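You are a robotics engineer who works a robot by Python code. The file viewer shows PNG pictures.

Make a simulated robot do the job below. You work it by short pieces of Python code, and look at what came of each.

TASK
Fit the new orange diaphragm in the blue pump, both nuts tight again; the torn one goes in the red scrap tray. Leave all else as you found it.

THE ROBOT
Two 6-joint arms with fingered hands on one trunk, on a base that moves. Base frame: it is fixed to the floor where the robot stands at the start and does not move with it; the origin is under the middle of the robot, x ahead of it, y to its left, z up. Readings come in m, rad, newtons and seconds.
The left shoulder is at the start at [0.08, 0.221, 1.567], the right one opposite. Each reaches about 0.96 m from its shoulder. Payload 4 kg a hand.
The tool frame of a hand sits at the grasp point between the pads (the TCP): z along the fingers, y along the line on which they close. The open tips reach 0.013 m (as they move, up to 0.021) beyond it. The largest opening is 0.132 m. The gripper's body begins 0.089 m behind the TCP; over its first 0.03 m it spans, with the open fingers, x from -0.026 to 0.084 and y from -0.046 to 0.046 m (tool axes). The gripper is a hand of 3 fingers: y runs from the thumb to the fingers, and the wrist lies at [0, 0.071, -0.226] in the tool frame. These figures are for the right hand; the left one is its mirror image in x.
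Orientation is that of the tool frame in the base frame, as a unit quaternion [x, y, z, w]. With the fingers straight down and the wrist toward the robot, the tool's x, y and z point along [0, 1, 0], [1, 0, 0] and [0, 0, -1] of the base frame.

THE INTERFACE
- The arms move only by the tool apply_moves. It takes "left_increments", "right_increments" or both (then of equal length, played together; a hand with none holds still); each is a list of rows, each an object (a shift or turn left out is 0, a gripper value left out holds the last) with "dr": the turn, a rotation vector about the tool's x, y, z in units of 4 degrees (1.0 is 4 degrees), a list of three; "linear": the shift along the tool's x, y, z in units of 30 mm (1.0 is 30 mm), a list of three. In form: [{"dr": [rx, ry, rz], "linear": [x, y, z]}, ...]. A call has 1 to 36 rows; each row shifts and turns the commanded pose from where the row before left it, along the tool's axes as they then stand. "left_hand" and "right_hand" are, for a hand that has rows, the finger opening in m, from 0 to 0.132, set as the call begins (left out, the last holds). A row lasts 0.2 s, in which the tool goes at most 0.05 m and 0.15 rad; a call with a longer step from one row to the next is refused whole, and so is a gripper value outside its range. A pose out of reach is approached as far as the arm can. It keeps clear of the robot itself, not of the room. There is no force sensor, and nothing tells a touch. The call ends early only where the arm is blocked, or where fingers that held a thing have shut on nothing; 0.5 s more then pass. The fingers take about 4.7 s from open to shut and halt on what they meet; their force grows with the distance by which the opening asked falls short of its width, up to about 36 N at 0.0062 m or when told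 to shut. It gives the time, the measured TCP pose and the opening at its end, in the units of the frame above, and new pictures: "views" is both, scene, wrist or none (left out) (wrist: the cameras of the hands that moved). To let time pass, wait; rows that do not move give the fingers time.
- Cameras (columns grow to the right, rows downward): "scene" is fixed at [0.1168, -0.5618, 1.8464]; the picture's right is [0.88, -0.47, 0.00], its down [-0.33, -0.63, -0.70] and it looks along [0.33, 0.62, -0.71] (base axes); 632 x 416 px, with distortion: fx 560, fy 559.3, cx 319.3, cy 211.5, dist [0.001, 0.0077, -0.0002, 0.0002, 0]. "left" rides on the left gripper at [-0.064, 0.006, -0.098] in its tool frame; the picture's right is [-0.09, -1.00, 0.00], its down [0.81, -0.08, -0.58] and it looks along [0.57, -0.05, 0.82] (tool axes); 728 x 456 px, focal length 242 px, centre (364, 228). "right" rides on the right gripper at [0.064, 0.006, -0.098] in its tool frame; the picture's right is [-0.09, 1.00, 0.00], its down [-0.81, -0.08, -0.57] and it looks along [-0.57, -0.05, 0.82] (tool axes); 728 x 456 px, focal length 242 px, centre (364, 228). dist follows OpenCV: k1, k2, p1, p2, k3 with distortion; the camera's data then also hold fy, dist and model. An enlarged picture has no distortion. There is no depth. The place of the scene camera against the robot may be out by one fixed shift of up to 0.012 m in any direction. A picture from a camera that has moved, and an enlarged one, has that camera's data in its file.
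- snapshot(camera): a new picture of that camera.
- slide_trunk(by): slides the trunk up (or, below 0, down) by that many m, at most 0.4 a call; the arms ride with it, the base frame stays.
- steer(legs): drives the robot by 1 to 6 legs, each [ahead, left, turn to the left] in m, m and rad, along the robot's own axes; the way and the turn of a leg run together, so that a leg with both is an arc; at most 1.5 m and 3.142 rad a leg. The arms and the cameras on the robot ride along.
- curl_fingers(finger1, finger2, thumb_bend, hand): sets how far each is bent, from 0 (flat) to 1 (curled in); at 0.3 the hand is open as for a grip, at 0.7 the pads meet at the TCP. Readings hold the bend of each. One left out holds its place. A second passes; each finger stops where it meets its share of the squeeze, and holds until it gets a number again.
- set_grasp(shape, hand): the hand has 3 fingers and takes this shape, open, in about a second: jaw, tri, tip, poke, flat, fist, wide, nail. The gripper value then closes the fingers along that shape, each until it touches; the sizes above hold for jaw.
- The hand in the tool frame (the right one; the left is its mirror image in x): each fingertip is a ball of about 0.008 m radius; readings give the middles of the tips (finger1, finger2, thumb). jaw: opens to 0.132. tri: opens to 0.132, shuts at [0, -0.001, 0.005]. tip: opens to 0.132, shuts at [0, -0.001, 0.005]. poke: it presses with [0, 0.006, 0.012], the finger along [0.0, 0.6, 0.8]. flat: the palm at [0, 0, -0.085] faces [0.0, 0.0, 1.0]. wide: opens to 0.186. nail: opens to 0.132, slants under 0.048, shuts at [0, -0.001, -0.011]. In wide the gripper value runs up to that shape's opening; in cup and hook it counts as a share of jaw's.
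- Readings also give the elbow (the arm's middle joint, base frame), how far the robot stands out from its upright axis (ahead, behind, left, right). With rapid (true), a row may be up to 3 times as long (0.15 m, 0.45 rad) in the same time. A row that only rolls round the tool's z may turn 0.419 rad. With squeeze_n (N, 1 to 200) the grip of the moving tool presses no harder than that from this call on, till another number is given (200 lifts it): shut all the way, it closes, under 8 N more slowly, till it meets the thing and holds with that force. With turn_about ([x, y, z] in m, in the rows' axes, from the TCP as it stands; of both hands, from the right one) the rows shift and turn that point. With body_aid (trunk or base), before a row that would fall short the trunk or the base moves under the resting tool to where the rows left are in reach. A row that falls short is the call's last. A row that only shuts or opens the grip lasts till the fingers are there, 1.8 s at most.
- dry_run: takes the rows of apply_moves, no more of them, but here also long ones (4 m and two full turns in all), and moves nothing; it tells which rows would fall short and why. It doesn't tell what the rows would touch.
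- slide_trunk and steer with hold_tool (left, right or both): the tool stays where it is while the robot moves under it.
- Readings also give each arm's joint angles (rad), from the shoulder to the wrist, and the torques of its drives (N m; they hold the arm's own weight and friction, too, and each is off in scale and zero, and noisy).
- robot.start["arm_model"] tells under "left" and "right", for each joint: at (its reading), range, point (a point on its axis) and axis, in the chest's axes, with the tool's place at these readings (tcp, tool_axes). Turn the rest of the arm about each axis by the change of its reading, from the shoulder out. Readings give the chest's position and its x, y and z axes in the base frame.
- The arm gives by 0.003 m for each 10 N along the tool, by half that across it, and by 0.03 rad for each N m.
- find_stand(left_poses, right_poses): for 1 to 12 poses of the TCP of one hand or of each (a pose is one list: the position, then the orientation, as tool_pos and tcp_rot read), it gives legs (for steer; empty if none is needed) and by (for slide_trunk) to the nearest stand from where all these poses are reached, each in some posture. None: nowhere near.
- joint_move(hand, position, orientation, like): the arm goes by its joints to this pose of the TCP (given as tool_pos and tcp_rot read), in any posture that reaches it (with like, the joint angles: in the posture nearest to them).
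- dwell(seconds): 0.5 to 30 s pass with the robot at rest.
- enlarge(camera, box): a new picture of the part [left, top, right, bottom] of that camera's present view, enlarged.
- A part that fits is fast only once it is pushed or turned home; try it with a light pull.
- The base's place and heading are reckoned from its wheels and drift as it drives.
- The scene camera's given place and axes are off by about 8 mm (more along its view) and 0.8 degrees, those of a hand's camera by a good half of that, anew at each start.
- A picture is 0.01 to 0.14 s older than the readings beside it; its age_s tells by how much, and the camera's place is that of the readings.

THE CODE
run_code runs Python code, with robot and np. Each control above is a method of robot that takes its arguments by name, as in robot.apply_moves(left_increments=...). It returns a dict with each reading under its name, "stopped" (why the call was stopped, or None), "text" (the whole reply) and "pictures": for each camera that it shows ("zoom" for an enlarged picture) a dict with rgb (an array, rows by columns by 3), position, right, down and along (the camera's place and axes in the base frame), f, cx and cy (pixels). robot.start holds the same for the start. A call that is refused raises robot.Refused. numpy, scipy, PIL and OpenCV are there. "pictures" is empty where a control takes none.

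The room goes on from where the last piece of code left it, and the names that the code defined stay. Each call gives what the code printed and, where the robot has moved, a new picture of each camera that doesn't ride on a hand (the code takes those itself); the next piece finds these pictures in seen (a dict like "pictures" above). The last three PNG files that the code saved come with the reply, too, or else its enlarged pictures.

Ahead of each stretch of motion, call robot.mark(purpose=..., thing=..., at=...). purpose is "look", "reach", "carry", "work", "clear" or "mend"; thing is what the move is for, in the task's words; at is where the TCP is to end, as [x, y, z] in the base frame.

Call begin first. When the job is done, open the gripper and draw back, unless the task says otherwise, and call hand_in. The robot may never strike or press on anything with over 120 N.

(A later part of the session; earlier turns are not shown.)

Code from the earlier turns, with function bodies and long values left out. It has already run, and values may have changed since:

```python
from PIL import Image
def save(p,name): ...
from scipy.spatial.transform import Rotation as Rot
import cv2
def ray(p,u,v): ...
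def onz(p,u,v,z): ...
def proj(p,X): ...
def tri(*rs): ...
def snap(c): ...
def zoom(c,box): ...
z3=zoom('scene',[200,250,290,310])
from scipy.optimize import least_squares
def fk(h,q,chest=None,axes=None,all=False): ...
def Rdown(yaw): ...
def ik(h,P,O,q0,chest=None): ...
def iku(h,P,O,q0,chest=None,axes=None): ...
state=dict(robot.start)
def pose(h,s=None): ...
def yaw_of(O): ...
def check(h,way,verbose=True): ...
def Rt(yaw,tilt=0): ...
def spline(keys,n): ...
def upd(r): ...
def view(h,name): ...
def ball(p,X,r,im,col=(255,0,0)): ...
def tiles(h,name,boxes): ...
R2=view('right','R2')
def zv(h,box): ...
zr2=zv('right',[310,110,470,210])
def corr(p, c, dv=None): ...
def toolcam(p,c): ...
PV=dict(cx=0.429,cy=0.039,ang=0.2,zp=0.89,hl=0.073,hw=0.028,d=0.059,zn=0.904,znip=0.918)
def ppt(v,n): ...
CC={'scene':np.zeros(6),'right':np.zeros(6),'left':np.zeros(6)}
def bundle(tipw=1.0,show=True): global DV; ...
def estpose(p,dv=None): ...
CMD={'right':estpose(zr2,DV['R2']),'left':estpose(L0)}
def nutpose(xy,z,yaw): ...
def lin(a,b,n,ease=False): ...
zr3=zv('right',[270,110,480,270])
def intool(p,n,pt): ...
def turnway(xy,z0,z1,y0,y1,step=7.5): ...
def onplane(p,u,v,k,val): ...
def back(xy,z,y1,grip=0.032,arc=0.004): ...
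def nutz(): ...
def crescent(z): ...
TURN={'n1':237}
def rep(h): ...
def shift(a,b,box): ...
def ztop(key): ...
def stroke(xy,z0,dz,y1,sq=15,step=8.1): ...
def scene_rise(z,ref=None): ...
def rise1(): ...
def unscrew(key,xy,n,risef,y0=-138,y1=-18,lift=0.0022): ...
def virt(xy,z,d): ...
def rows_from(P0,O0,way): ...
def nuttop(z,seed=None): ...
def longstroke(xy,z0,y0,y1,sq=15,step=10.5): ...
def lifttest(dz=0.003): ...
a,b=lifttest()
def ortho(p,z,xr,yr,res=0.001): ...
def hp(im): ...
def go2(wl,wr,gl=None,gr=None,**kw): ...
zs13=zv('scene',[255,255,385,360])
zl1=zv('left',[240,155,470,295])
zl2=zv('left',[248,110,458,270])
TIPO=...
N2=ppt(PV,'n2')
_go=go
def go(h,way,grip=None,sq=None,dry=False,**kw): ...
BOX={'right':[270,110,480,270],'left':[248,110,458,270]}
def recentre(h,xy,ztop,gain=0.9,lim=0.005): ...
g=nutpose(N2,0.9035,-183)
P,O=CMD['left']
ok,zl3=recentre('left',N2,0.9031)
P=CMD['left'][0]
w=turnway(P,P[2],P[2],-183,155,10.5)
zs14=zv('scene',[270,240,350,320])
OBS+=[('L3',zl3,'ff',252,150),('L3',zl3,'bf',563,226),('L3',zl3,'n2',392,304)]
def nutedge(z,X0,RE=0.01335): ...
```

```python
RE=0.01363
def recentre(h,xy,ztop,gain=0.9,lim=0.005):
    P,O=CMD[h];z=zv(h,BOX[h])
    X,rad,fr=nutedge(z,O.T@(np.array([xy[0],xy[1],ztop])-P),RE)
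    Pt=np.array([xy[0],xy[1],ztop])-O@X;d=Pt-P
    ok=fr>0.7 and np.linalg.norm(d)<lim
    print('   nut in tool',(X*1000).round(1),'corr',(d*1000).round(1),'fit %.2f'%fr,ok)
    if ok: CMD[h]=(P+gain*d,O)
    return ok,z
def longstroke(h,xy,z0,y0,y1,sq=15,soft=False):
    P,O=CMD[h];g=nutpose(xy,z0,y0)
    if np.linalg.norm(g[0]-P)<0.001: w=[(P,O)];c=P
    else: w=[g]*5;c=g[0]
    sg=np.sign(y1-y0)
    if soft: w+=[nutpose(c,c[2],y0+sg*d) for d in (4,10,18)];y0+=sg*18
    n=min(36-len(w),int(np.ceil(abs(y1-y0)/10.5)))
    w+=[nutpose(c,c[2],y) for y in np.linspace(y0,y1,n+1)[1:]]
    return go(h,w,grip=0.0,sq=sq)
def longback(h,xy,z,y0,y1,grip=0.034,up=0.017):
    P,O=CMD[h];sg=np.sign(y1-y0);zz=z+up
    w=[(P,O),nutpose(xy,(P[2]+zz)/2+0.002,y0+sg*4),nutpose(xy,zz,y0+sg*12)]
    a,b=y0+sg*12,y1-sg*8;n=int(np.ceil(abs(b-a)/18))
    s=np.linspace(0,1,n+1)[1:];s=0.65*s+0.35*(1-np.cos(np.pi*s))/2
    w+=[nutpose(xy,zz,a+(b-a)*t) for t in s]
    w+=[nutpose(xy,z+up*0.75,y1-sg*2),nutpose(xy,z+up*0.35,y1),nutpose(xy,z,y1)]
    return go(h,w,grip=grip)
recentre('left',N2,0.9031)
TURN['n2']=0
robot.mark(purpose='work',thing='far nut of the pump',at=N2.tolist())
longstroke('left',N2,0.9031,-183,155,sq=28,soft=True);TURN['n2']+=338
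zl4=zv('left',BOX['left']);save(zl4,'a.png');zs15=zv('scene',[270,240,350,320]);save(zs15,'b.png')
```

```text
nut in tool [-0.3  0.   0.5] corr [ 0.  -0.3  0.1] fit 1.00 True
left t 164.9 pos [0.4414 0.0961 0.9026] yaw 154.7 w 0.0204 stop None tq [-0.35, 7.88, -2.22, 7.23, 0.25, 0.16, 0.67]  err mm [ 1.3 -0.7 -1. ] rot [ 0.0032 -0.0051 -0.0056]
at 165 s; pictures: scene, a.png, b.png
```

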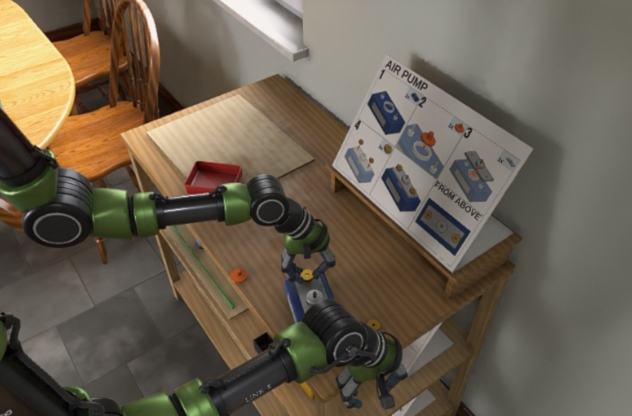

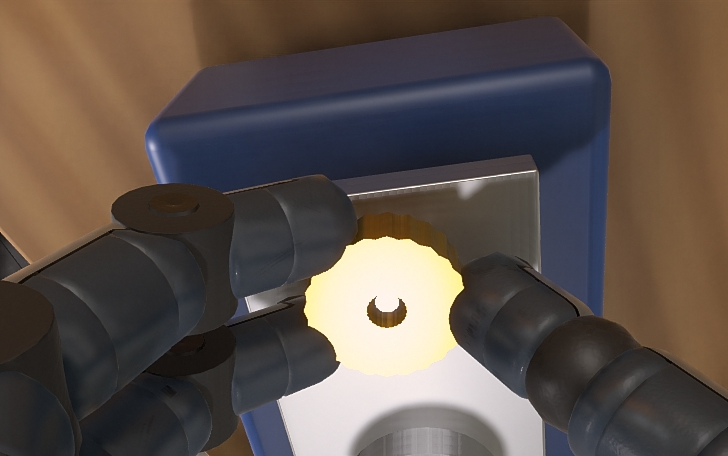

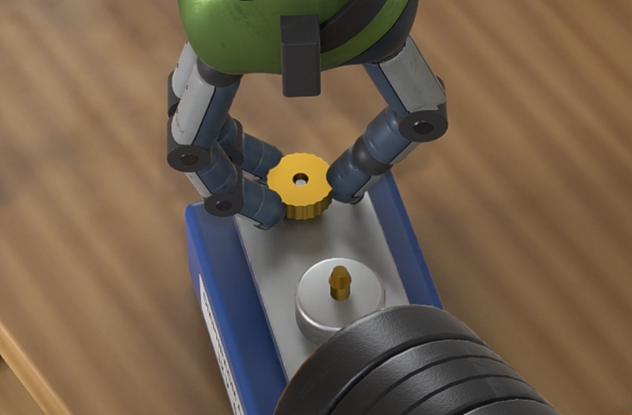

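```python
def cyc_off(h,key,xy,ya,yb):
    longback(h,xy,ztop(key)+0.0003,yb,ya)
    ok,z=recentre(h,xy,ztop(key))
    if not ok: save(z,'c.png'); raise RuntimeError('fit')
    longstroke(h,xy,ztop(key)+0.0003,ya,yb);TURN[key]+=yb-ya
cyc_off('left','n2',N2,-183,155)
save(zv('left',BOX['left']),'a.png');save(zv('scene',[270,240,350,320]),'b.png')
```

```text
left t 171.0 pos [0.4407 0.097  0.9046] yaw 176.8 w 0.0327 stop None tq [0.84, 10.12, -2.36, 7.13, -0.22, 0.65, 0.49]  err mm [ 0.7 -0.1  0.4] rot [ 0.0072  0.0041 -0.0042]
   nut in tool [ 0. -0.  0.] corr [-0.   0.  -0.3] fit 0.93 True
left t 179.4 pos [0.4414 0.0985 0.9037] yaw 154.6 w 0.0199 stop None tq [0.05, 7.91, -2.41, 7.29, 0.27, 0.03, 0.71]  err mm [ 1.4  1.4 -0.2] rot [ 0.0022 -0.0034 -0.0073]
at 179 s; pictures: scene, a.png, b.png
```

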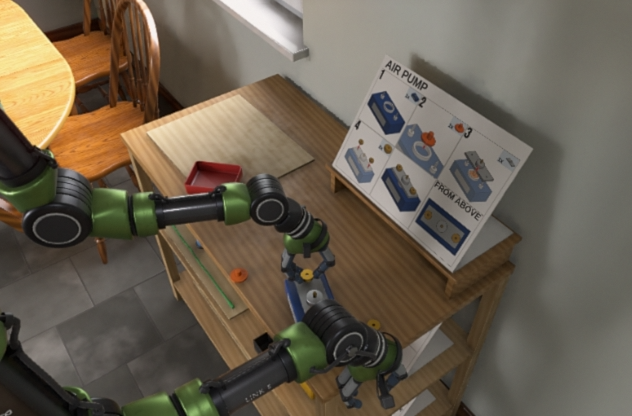

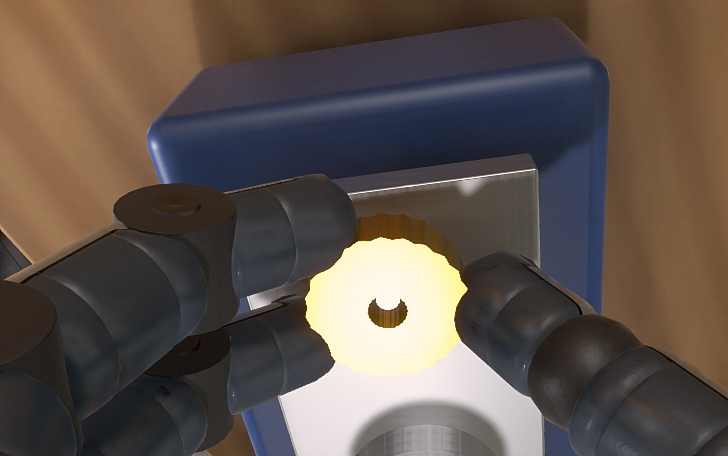

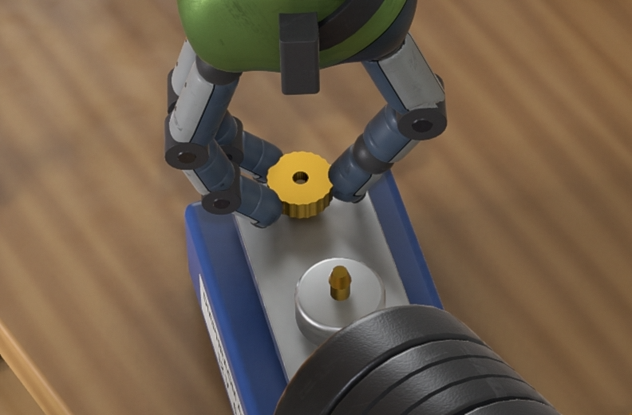

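```python
ims=[]
for i in range(3):
    cyc_off('left','n2',N2,-183,155)
    ims.append(zv('left',[324,186,394,246])['rgb'][60:400,170:560])
a=zv('left',BOX['left']);P,O=CMD['left']
go('left',[(P+[0,0,0.003],O)])
b=zv('left',BOX['left']);ims.append(zv('left',[324,186,394,246])['rgb'][60:400,170:560])
Image.fromarray(np.vstack([a['rgb'],b['rgb']])).save('a.png');save(zv('scene',[270,240,350,320]),'b.png')
Image.fromarray(np.hstack(ims)).save('c.png');print(TURN)
```

```text
Traceback (most recent call last):
  File "code52", line 4, in <module>
    cyc_off('left','n2',N2,-183,155)
    ~~~~~~~^^^^^^^^^^^^^^^^^^^^^^^^^
  File "code51", line 3, in cyc_off
    longback(h,xy,ztop(key)+0.0003,yb,ya)
    ~~~~~~~~^^^^^^^^^^^^^^^^^^^^^^^^^^^^^
  File "code50", line 27, in longback
    return go(h,w,grip=grip)
  File "code48", line 8, in go
    if not t.startswith('every row'): raise RuntimeError(t)
                                      ^^^^^^^^^^^^^^^^^^^^^
RuntimeError: left hand would fall short: row 12, 13 (row 12: joint 5 at its end (1 is at the shoulder); short by 0.002 m and 0.192 rad; another posture of the arm reaches the last pose; with body_aid the robot looks for a place from which the rows are in reach)
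left fingertips at the last pose, as now bent (base frame): [[0.426, 0.11, 0.901], [0.424, 0.086, 0.901], [0.458, 0.096, 0.901]]
at 179 s; pictures: scene
```

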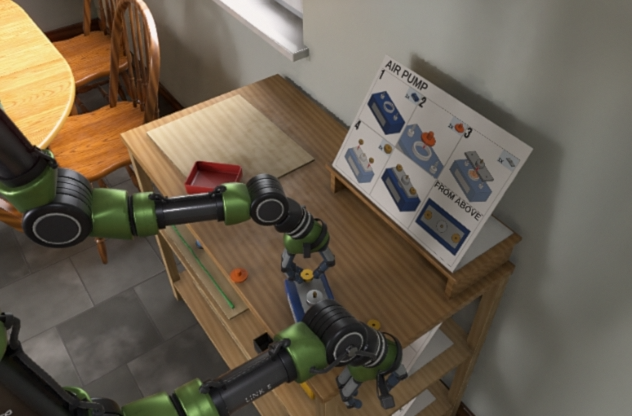

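```python
def cyc_off(h,key,xy,ya,yb):
    z0=ztop(key)+0.0003
    longback(h,xy,z0,yb,ya,up=0.9182-z0,grip=0.035)
    ok,z=recentre(h,xy,ztop(key))
    if not ok: save(z,'c.png'); raise RuntimeError('fit')
    longstroke(h,xy,z0,ya,yb);TURN[key]+=yb-ya
ims=[]
for i in range(3):
    cyc_off('left','n2',N2,-183,155)
    ims.append(zv('left',[324,186,394,246])['rgb'][60:400,170:560])
a=zv('left',BOX['left']);P,O=CMD['left']
go('left',[(P+[0,0,0.003],O)])
b=zv('left',BOX['left']);ims.append(zv('left',[324,186,394,246])['rgb'][60:400,170:560])
Image.fromarray(np.vstack([a['rgb'],b['rgb']])).save('a.png');save(zv('scene',[270,240,350,320]),'b.png')
Image.fromarray(np.hstack(ims)).save('c.png');print(TURN)
```

```text
left t 185.5 pos [0.4405 0.0977 0.906 ] yaw 176.8 w 0.0345 stop None tq [1.09, 10.3, -2.51, 7.15, -0.13, 0.67, 0.43]  err mm [0.5 0.6 0.9] rot [ 0.003   0.0056 -0.0042]
   nut in tool [-0.  0.  0.] corr [ 0.  -0.  -0.3] fit 0.93 True
left t 193.8 pos [0.4408 0.0976 0.9062] yaw 154.7 w 0.0188 stop None tq [-0.72, 8.62, -2.2, 7.26, 0.38, 0.38, 0.69]  err mm [0.8 0.5 1.3] rot [-0.0011  0.0017 -0.0056]
left t 199.9 pos [0.4387 0.0985 0.9072] yaw 176.7 w 0.036 stop None tq [0.98, 10.1, -2.26, 7.08, -0.19, 0.69, 0.46]  err mm [-1.3  1.4  1.1] rot [ 0.0016  0.007  -0.0057]
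   nut in tool [-0.  -0.6  0.4] corr [-0.6  0.   0.1] fit 1.00 True
left t 208.4 pos [0.4391 0.0982 0.9075] yaw 154.7 w 0.0188 stop None tq [0.97, 9.01, -2.24, 7.11, -0.38, 0.72, 0.34]  err mm [-0.3  1.1  1.3] rot [-0.0006 -0.0028 -0.0056]
left t 214.5 pos [0.4412 0.0977 0.9075] yaw 176.8 w 0.0347 stop None tq [0.98, 10.21, -2.41, 7.3, -0.15, 0.67, 0.42]  err mm [1.2 0.6 0.5] rot [ 0.0029  0.0028 -0.0042]
   nut in tool [-0.1  0.1  0.4] corr [ 0.1 -0.1  0.1] fit 0.93 True
left t 222.8 pos [0.4414 0.0973 0.9074] yaw 154.4 w 0.0187 stop None tq [0.18, 9.69, -2.41, 7.66, -0.03, 0.58, 0.45]  err mm [1.3 0.3 0.3] rot [ 0.      0.     -0.0101]
left t 223.4 pos [0.4395 0.096  0.9087] yaw 154.4 w 0.0187 stop None tq [0.93, 9.53, -2.59, 7.69, 0.01, 0.57, 0.48]  err mm [-0.6 -1.  -1.4] rot [ 0.      0.     -0.0101]
{'n1': 1772, 'n2': 1690}
at 223 s; pictures: scene, a.png, b.png, c.png
```

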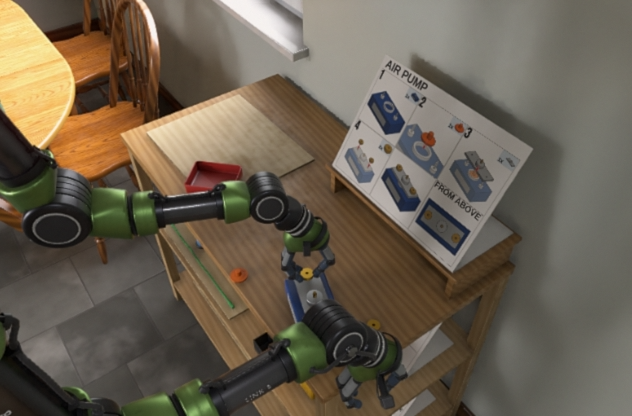

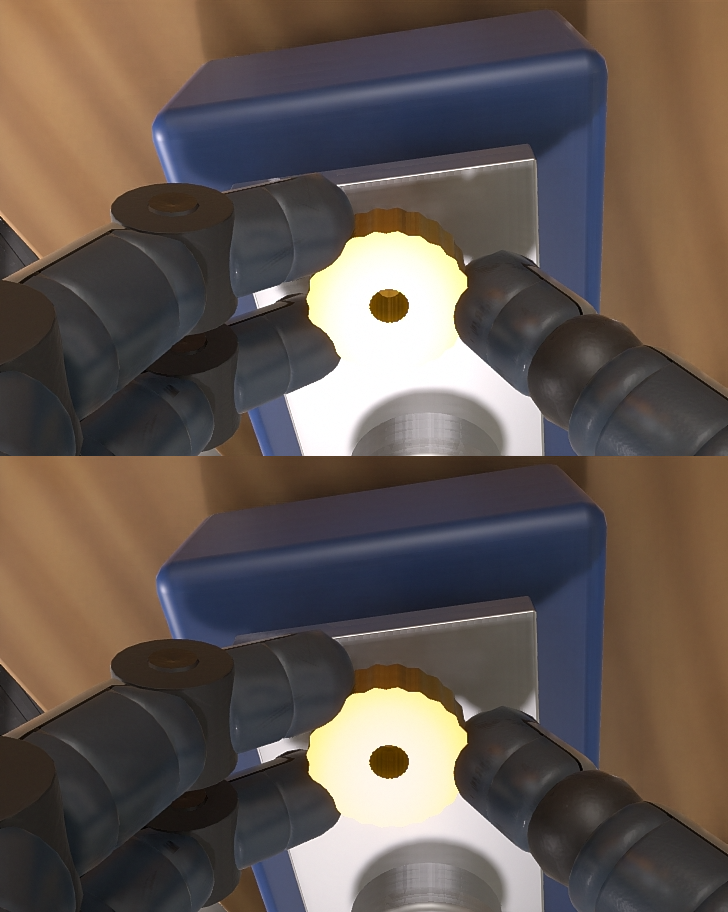

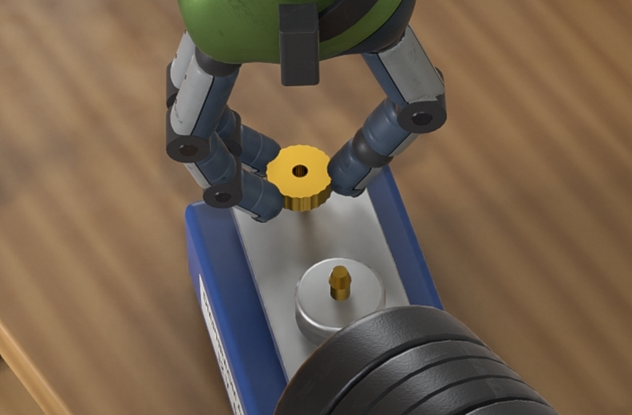

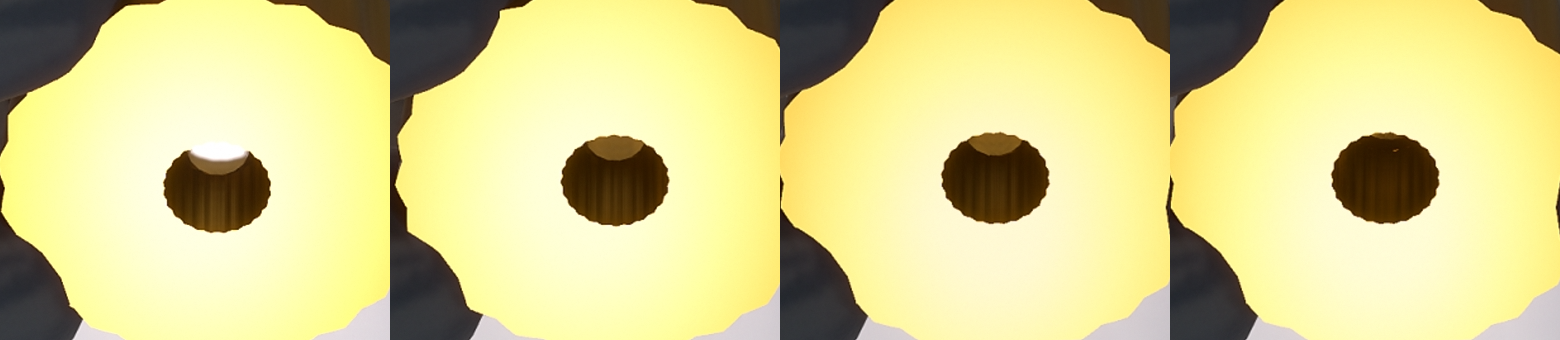

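```python
H2=b
S2=np.array([0.485,0.225])
P,O=CMD['left']
w=[(P+[0,0,0.006],O),(P+[0,0,0.014],O)]+spline([(0,*(P+[0,0,0.014]),155),(0.1,P[0],P[1]+0.005,0.934,155),(0.35,0.46,0.17,0.93,155),(0.65,*S2,0.875,155),(0.85,*S2,0.843,155),(1,*S2,0.8355,155)],12)
robot.mark(purpose='carry',thing='far nut of the pump',at=[*S2,0.8355])
go('left',w)
save(view('left','L5'),'a.png');zs16=zv('scene',[270,215,350,320]);save(zs16,'b.png');save(zv('left',BOX['left']),'c.png')
```

```text
left t 226.6 pos [0.4856 0.2258 0.8346] yaw 154.4 w 0.0187 stop None tq [0.78, 13.41, -2.26, 6.7, 0.24, 0.54, 0.38]  err mm [ 0.6  0.8 -0.9] rot [-0.0011  0.0017 -0.0101]
at 227 s; pictures: scene, a.png, b.png, c.png
```

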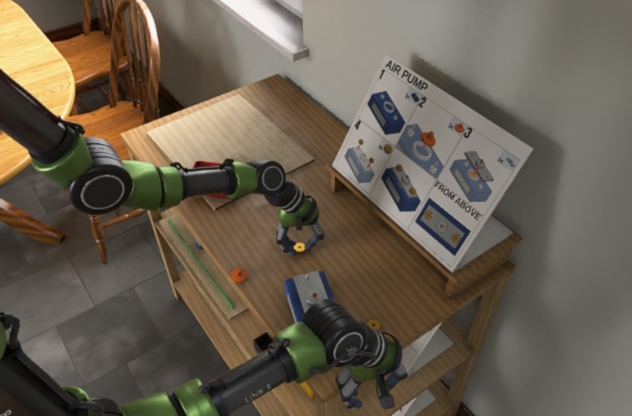

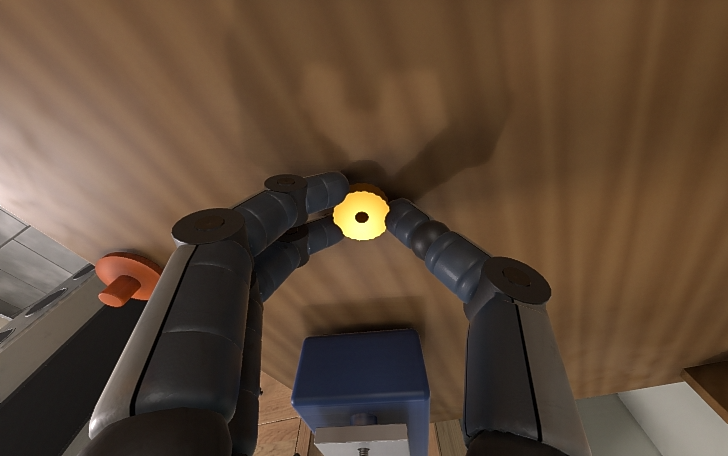

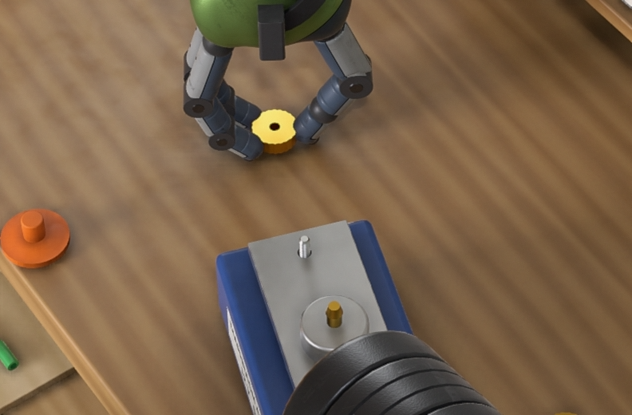

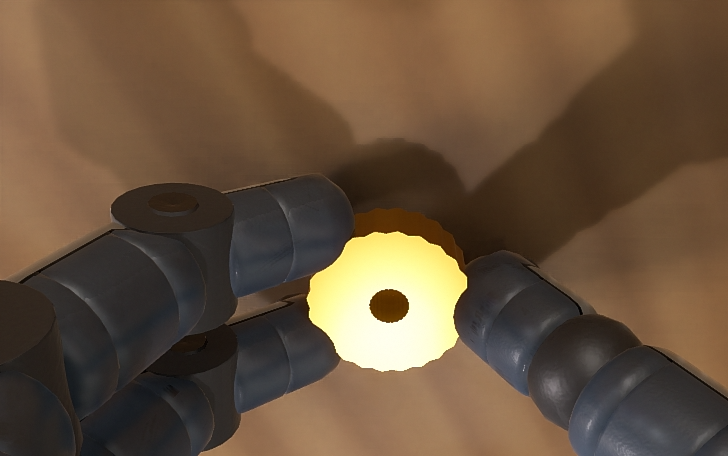

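```python
zl6=zv('left',[270,320,460,456]);save(zl6,'a.png')
zl7=zv('left',[70,235,190,320]);save(zl7,'b.png')
PUT2=CMD['left'];P,O=CMD['left']
robot.mark(purpose='clear',thing='far nut of the pump',at=[P[0],P[1],P[2]+0.06])
go('left',[(P,O),(P+[0,0,0.008],O),(P+[0,0,0.024],O),(P+[0,0,0.044],O),(P+[0,0,0.06],O)],grip=0.036)
zl8=zv('left',[248,70,458,230]);save(zl8,'c.png')
X,_,fr=nutedge(zl8,[0,0,0.06],RE);Pe,Oe=estpose(zl8);NUT2=Pe+Oe@X;print(X,fr,NUT2)
```

```text
left t 229.0 pos [0.4855 0.2247 0.8932] yaw 154.4 w 0.0365 stop None tq [0.42, 11.86, -2.5, 7.53, 0.06, 0.44, 0.48]  err mm [ 0.5 -0.3 -2.3] rot [ 0.      0.     -0.0101]
[0.0001 0.0004 0.0595] 1.0 [0.4858 0.2255 0.8341]
at 229 s; pictures: scene, a.png, b.png, c.png
```

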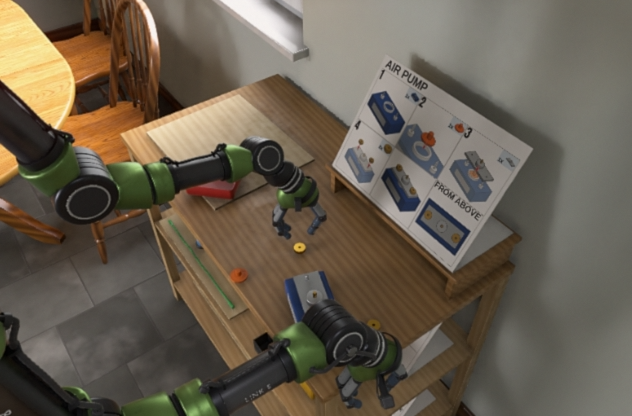

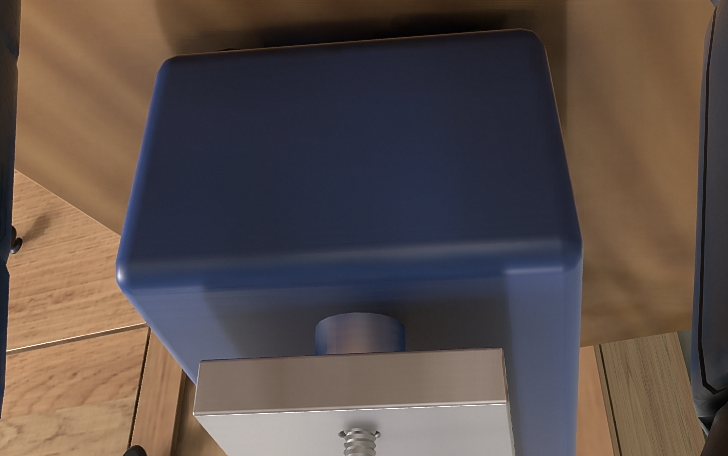

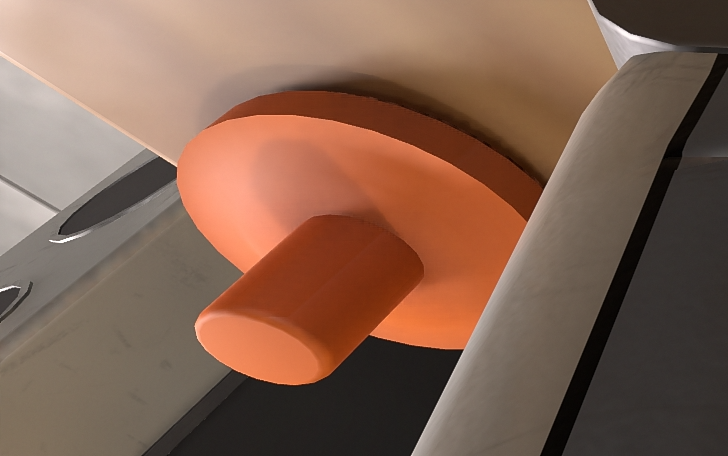

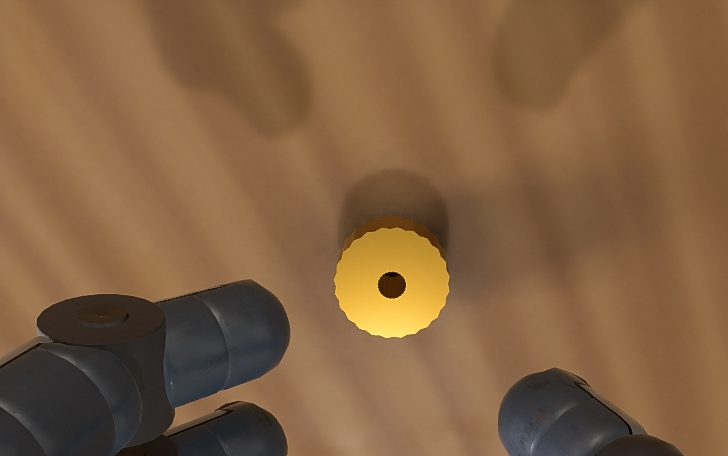

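```python
av=np.array([np.sin(PV['ang']),np.cos(PV['ang']),0]);bv=np.array([av[1],-av[0],0]);C=np.array([PV['cx'],PV['cy'],0])
def ona(p,u,v,a):
    o,d=ray(p,u,v);X=o+d*(a-(o-C)@av)/(d@av);return np.array([(X-C)@bv,X[2]])
c6=corr(zl6,CC['left'])
print([ona(c6,u,v,PV['hl']) for u,v in [(193,415),(199,361),(508,402),(503,348)]])
print('boss foot',ona(c6,358,313,PV['d']+0.009),'body top edge',ona(c6,350,262,0.083),'bottom',ona(c6,350,42,0.082))
c7=corr(zl7,CC['left']);s3=corr(z3,CC['scene']);c2=corr(R2,CC['right'],DV['R2'])
X,e=tri(ray(c7,261,347),ray(s3,267,141));print('stem top',X,e, tri(ray(c7,261,347),ray(s3,267,141),ray(c2,298,325)))
print('stem dia',np.linalg.norm(onz(s3,248,143,X[2])-onz(s3,287,140,X[2])))
for zz in (0.826,0.828,0.83,0.832):
    pts=np.array([onz(c7,u,v,zz)[:2] for u,v in [(177,170),(205,128),(280,115),(380,133),(470,175),(525,220),(440,348),(380,337),(240,272),(195,220)]])
    s=least_squares(lambda x:np.linalg.norm(pts-x[:2],axis=1)-x[2],[0.327,0.226,0.02]);print(zz,s.x,np.abs(s.fun).max(),onz(s3,273,172,zz))
save(view('left','L8'),'a.png')
```

```text
[array([-0.0268,  0.8896]), array([-0.027 ,  0.8819]), array([0.029 , 0.8895]), array([0.0292, 0.8819])]
boss foot [0.0019 0.8738] body top edge [0.0027 0.8708] bottom [0.0019 0.8259]
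stem top [0.3278 0.2248 0.8411] [7.563691532798594e-05, 7.56369153279004e-05] (array([0.3277, 0.2248, 0.8412]), [9.475909078937129e-05, 0.00014835854791872736, 0.0001708850562647914])
stem dia 0.012760263378605934
0.826 [0.3289 0.225  0.0201] 0.0003743948628305849 [0.3279 0.2235 0.826 ]
0.828 [0.3322 0.2261 0.0198] 0.00036738450629053565 [0.3274 0.222  0.828 ]
0.83 [0.3356 0.2272 0.0194] 0.00036037397798260873 [0.327  0.2204 0.83  ]
0.832 [0.339  0.2283 0.019 ] 0.0003533620105979039 [0.3266 0.2189 0.832 ]
at 229 s; pictures: a.png
```

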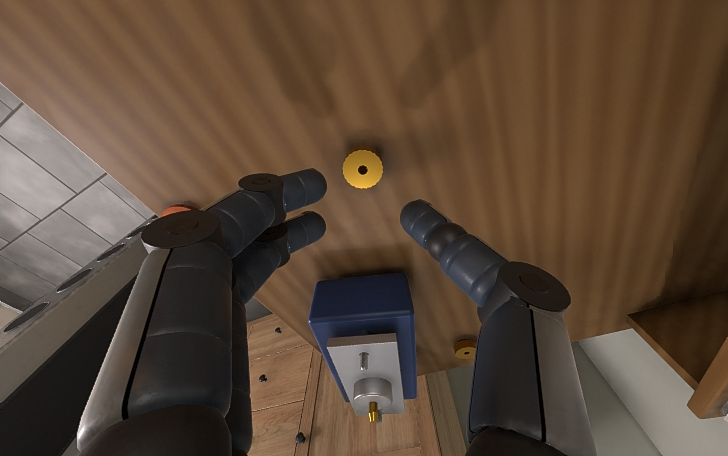

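```python
YC=180-np.degrees(PV['ang']);print(YC)
vr=view('right','R13');CMD['right']=(0.5*(estpose(vr)[0]+CMD['right'][0]+[0,0,-0.001]),CMD['right'][1])
P,O=CMD['right']
w=spline([(0,*P,168),(0.35,0.415,-0.09,0.95,168),(0.75,C[0]-0.001,C[1]-0.008,0.947,YC),(1,C[0],C[1],0.92,YC)],11)
robot.mark(purpose='reach',thing='pump cover',at=[C[0],C[1],0.89])
go('right',w,grip=0.072)
zr14=zv('right',[230,70,520,330]);save(zr14,'a.png');save(zv('left',[280,290,460,456]),'b.png')
```

```text
168.41721812425155
right t 232.3 pos [0.4298 0.0405 0.9205] yaw 168.0 w 0.0716 stop None tq [1.09, 15.32, -0.08, 5.98, -0.37, 0.38, 0.1]  err mm [1.6 0.4 0.5] rot [ 0.0003  0.0028 -0.0076]
at 232 s; pictures: scene, a.png, b.png
```

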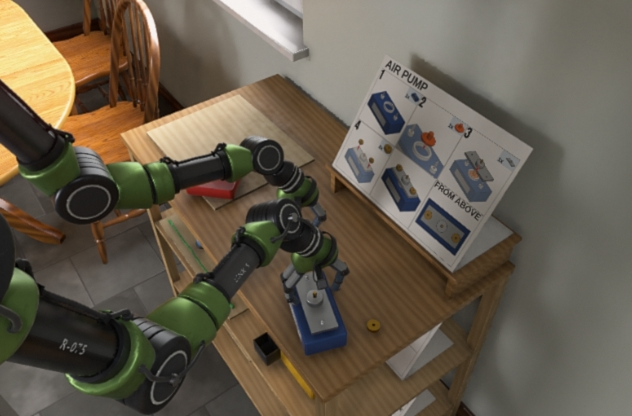

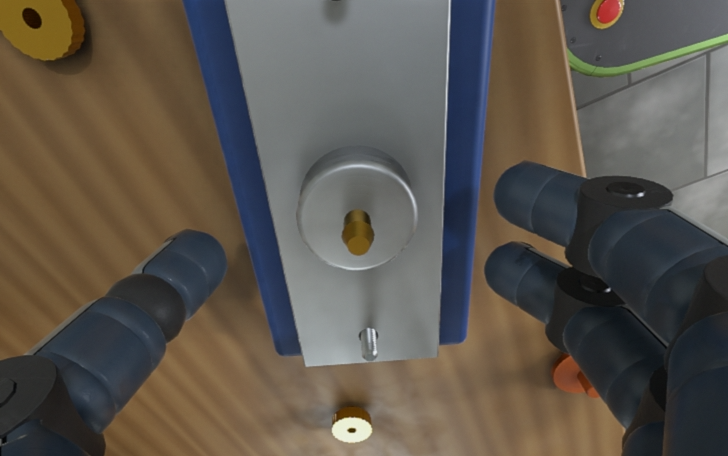

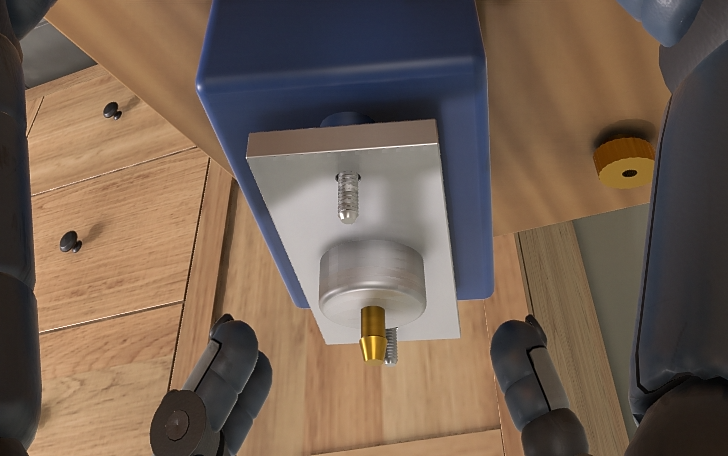

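```python
zr15=zv('right',[270,0,480,130]);save(zr15,'a.png')
zr16=zv('right',[280,180,470,300]);save(zr16,'b.png')
```

```text
at 232 s; pictures: a.png, b.png
```

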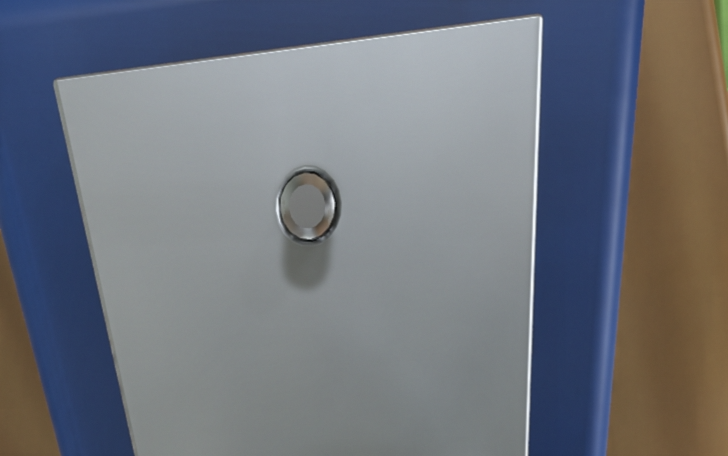

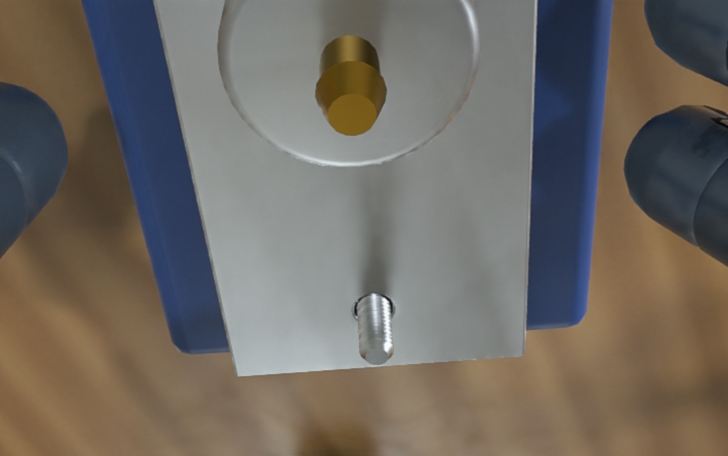

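```python
def pnp(h,obs,P0,O0):
    # hand pose (base frame) from known world points
    def f(x):
        O=Rot.from_rotvec(x[3:]).as_matrix()@O0;P=P0+x[:3]
        return np.r_[np.concatenate([proj(toolcam(p,CC[h]),O.T@(X-P))-[u,v] for p,X,u,v in obs]),x[3:]/0.006]
    s=least_squares(f,np.zeros(6),x_scale=0.001);print('pnp',(s.x[:3]*1000).round(1),s.x[3:].round(4),'res',s.fun.round(1))
    return P0+s.x[:3],Rot.from_rotvec(s.x[3:]).as_matrix()@O0
ob=[(zr15,ppt(PV,'bn'),57,80),(zr15,ppt(PV,'fn'),541,16),(zr16,ppt(PV,'bf'),239,376),(zr16,ppt(PV,'ff'),524,356),(zr16,ppt(PV,'nip'),352,115)]
Pe,Oe=pnp('right',ob,*pose('right'));print(Pe,yaw_of(Oe),Oe[:,2],estpose(zr15)[0])
CMD['right']=(Pe,Oe)
g=(np.array([C[0],C[1],0.8897]),Rdown(YC))
go('right',lin(CMD['right'],g,4,True))
save(zv('right',[230,70,520,330]),'a.png');save(zv('left',[280,290,460,456]),'b.png')
```

```text
pnp [-1.1  0.6  1. ] [-0.0051 -0.002   0.0016] res [-0.9  1.1  1.  -0.1 -1.7 -0.2  0.9 -0.3  0.4 -0.7 -0.9 -0.3  0.3]
[0.4287 0.0411 0.9215] 168.07549403931083 [-0.0008 -0.0048 -1.    ] [0.43   0.0394 0.9212]
right t 233.7 pos [0.4285 0.04   0.8885] yaw 168.6 w 0.0716 stop None tq [1.27, 15.45, 0.34, 5.71, -0.5, 0.23, 0.07]  err mm [ 0.3 -0.1 -1.2] rot [0.0059 0.0022 0.0039]
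at 234 s; pictures: scene, a.png, b.png
```

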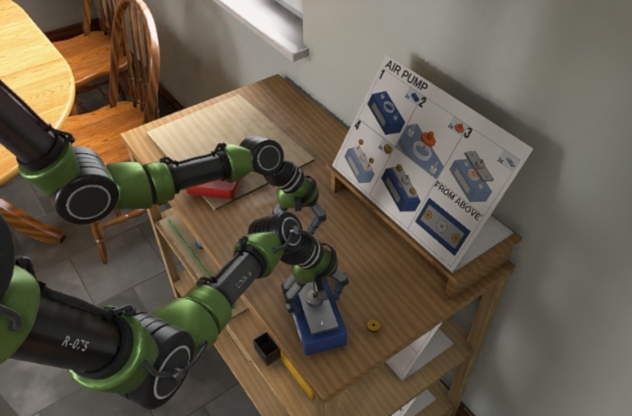

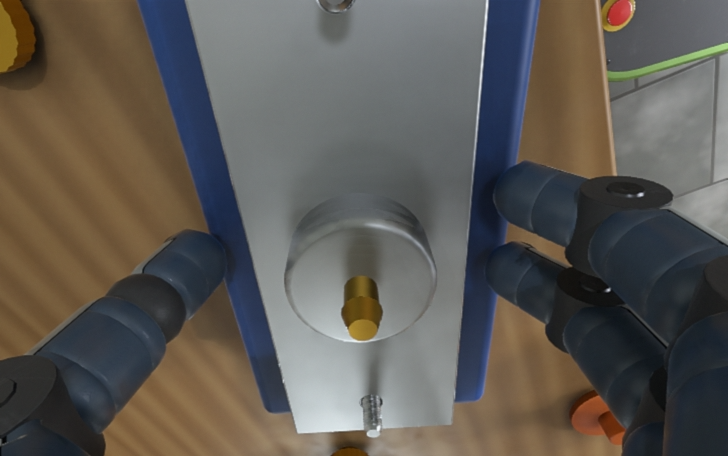

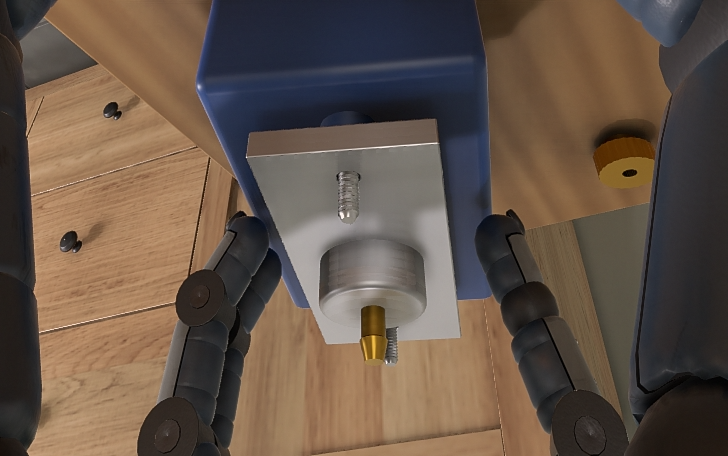

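```python
LB=[280,290,460,456]
cov_open=zv('left',LB)
go('right',[CMD['right']],grip=0.0,sq=20)
COV=CMD['right'];print(state['right_fingertips'])
cov0=[zv('right',[270,0,480,130]),zv('right',[280,220,470,340]),zv('left',LB),zv('scene',[275,255,385,360])]
P,O=COV
robot.mark(purpose='carry',thing='pump cover',at=[P[0],P[1],P[2]+0.028])
go('right',[(P+[0,0,d],O) for d in (0.002,0.005,0.009,0.014,0.019,0.024,0.028)])
cov1=[zv('right',[270,0,480,130]),zv('right',[280,220,470,340]),zv('left',LB),zv('scene',[275,255,385,360])]
def grid(ps,name,cols=2):
    ims=[p['rgb'] if isinstance(p,dict) else p for p in ps];H=max(i.shape[0] for i in ims);W=max(i.shape[1] for i in ims)
    ims=[np.pad(i,((0,H-i.shape[0]),(0,W-i.shape[1]),(0,0))) for i in ims]
    while len(ims)%cols: ims.append(ims[0]*0)
    Image.fromarray(np.vstack([np.hstack(ims[i:i+cols]) for i in range(0,len(ims),cols)])).save(name)
grid(cov0,'a.png');grid(cov1,'b.png')
```

```text
right t 235.2 pos [0.4289 0.0399 0.8881] yaw 168.6 w 0.0508 stop None tq [0.2, 15.07, 0.52, 6.21, -0.56, 0.24, 0.1]  err mm [ 0.7 -0.2 -1.6] rot [0.0059 0.0022 0.0039]
[[0.0121, 0.0337, 0.0052], [-0.0123, 0.0346, 0.0047], [-0.0006, -0.034, 0.0041]]
right t 237.2 pos [0.4279 0.0409 0.9167] yaw 168.6 w 0.0508 stop None tq [1.13, 15.85, 0.7, 6.94, -0.54, 0.24, -0.08]  err mm [-0.3  0.8 -1. ] rot [0.0059 0.0022 0.0039]
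at 237 s; pictures: scene, a.png, b.png
```

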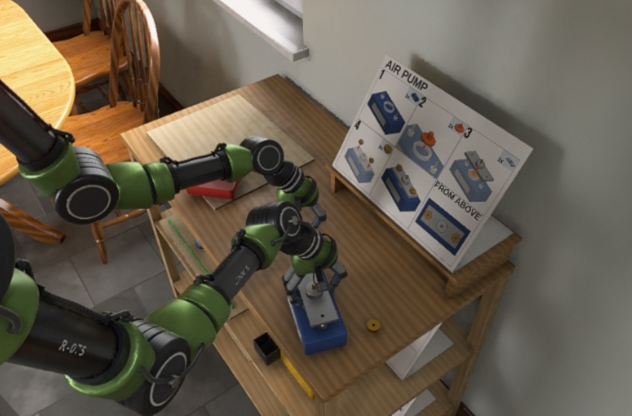

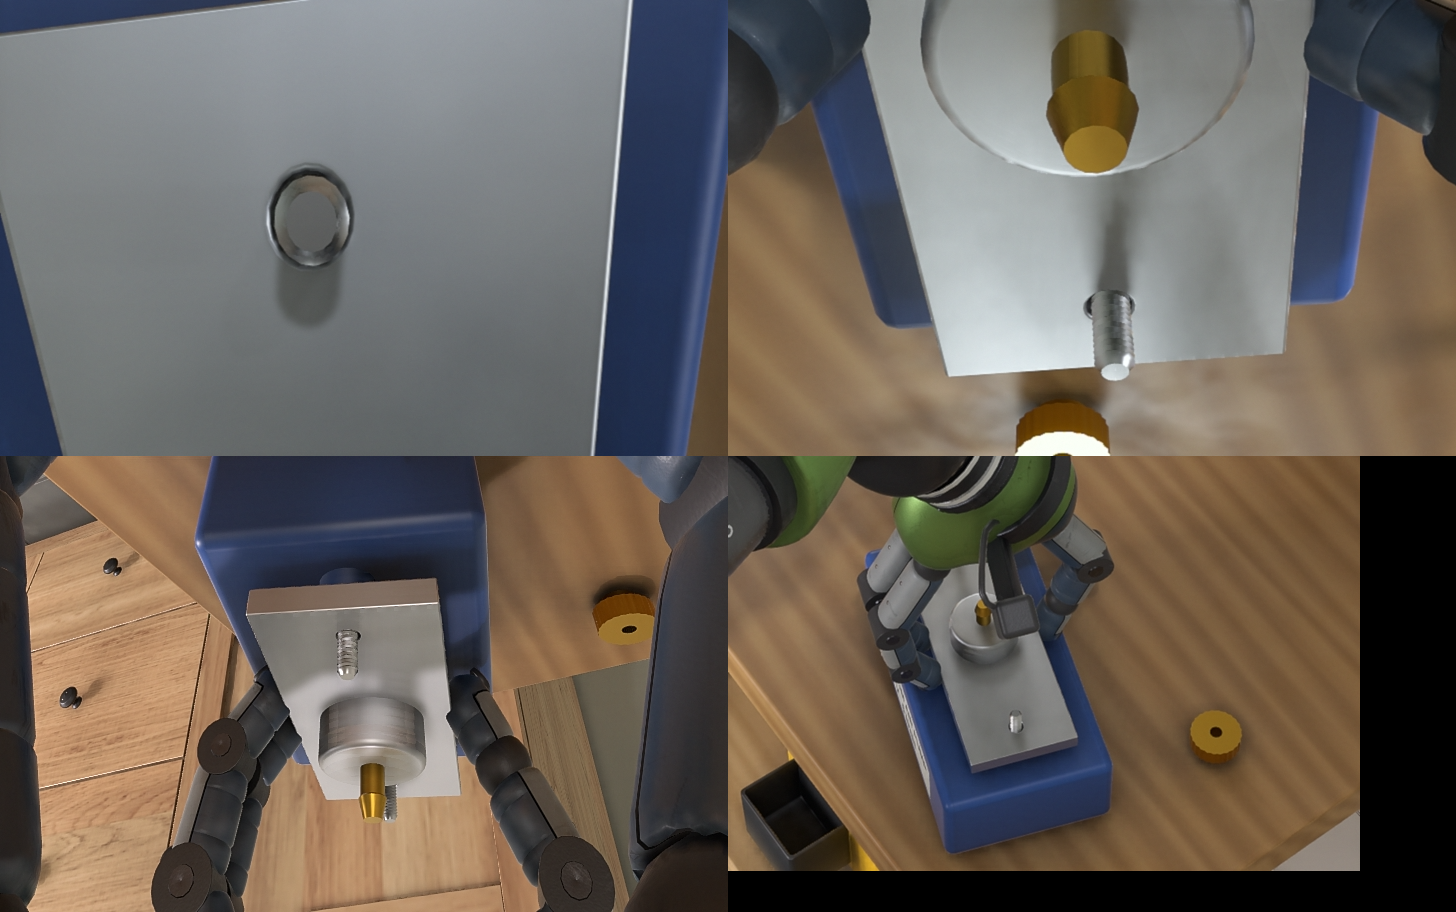

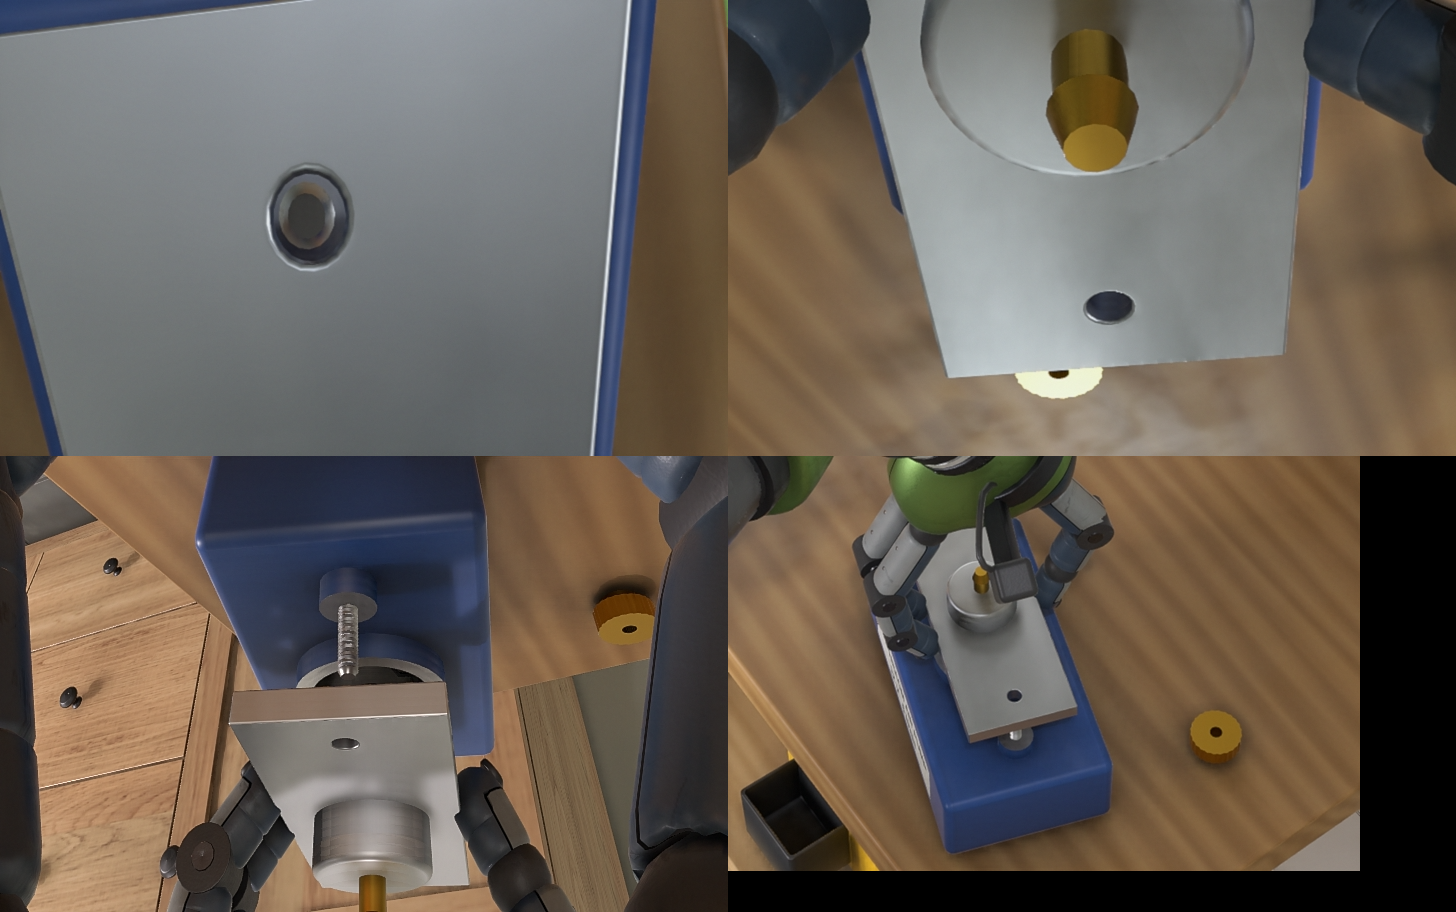

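```python
COVUP=CMD['right'];P,O=COVUP;Pl,Ol=CMD['left'];n=12
wr=spline([(0,*P,YC),(0.2,P[0]+0.025,P[1]-0.015,0.93,YC),(0.75,0.575,-0.055,0.937,YC),(1,0.58,-0.058,0.937,YC)],n)
wl=spline([(0,*Pl,155),(0.35,0.478,0.2,0.925,155),(0.8,C[0]+0.006,C[1]+0.025,0.935,155),(1,C[0],C[1],0.925,155)],n)
go('right',wr,dry=True);go('left',wl,dry=True)
t=robot.dry_run(left_increments=rows_from(*CMD['left'],wl),right_increments=rows_from(*CMD['right'],wr))['text'];print(t);check('left',wl);check('right',wr)
if t.startswith('every'):
    robot.mark(purpose='reach',thing='torn diaphragm',at=[C[0],C[1],0.925])
    go2(wl,wr,gl=0.026)
    zl9=zv('left',[228,70,498,300]);save(zl9,'a.png');grid([zv('right',[270,0,480,130]),zv('right',[280,220,470,340])],'b.png')
```

```text
every row is in reach | max step 0.029 0.0
left hand would fall short: row 8, 9, 10, 11, 12 (row 8: the arm would meet the other arm; short by 0.005 m and 0.0 rad; no clear posture reaches the last pose from here; it does with the base -0.071 m ahead and -0.071 to the left; it does with the tool turned by [-0.489, -0.175, 0.0] rad about the base axes; with body_aid the robot looks for a place from which the rows are in reach) | max step 0.033 0.0
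left hand would fall short: row 12 (row 12: joint 6 at its end (1 is at the shoulder); short by 0.008 m and 0.0 rad; no clear posture reaches the last pose from here; it does with the base -0.071 m ahead and -0.071 to the left; it does with the tool turned by [-0.489, -0.175, 0.0] rad about the base axes; with body_aid the robot looks for a place from which the rows are in reach)
left fingertips at the last pose, as now bent (base frame): [[0.41, 0.062, 0.919], [0.4, 0.04, 0.919], [0.453, 0.029, 0.92]]
right fingertips at the last pose, as now bent (base frame): [[0.545, -0.063, 0.931], [0.549, -0.039, 0.931], [0.613, -0.064, 0.932]]
min [-0.375  0.084  0.     1.274  0.053 -0.919  2.462  0.   ] 
max [ 0.07   0.188  0.     1.494  0.419 -0.851  3.061  0.   ]
min [-0.602  0.27   0.     0.781 -0.566 -1.041 -2.385  0.   ] 
max [-0.318  0.576  0.     1.22  -0.469 -0.785 -2.16   0.   ]
at 237 s; pictures: scene
```

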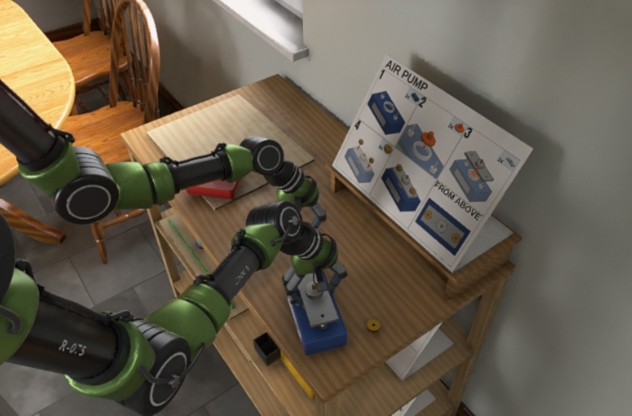

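```python
YD=138
wl=spline([(0,*Pl,155),(0.35,0.478,0.2,0.925,151),(0.8,C[0]+0.006,C[1]+0.025,0.935,140),(1,C[0],C[1],0.925,YD)],n)
t=robot.dry_run(left_increments=rows_from(*CMD['left'],wl),right_increments=rows_from(*CMD['right'],wr))['text'];print(t)
if t.startswith('every'):
    robot.mark(purpose='reach',thing='torn diaphragm',at=[C[0],C[1],0.925])
    go2(wl,wr,gl=0.026)
    zl9=zv('left',[228,70,498,300]);save(zl9,'a.png');grid([zv('right',[270,0,480,130]),zv('right',[280,220,470,340])],'b.png')
```

```text
every row is in reach
left fingertips at the last pose, as now bent (base frame): [[0.418, 0.067, 0.919], [0.401, 0.049, 0.919], [0.449, 0.022, 0.92]]
right fingertips at the last pose, as now bent (base frame): [[0.545, -0.063, 0.931], [0.549, -0.039, 0.931], [0.613, -0.064, 0.932]]
left t 240.9 pos [0.4282 0.0404 0.9243] yaw 138.0 w 0.0262 stop None tq [0.91, 9.87, -2.29, 7.59, 0.12, 0.55, 0.43]  err mm [ 0.   0.3 -0.7] rot [0.0047 0.0043 0.0001]
right t 240.9 pos [ 0.5807 -0.0578  0.9353] yaw 168.6 w 0.0508 stop None tq [0.84, 20.6, 0.11, 7.27, -0.3, 0.4, -0.07]  err mm [ 0.7  0.2 -1.7] rot [0.0059 0.0022 0.0039]
at 241 s; pictures: scene, a.png, b.png
```

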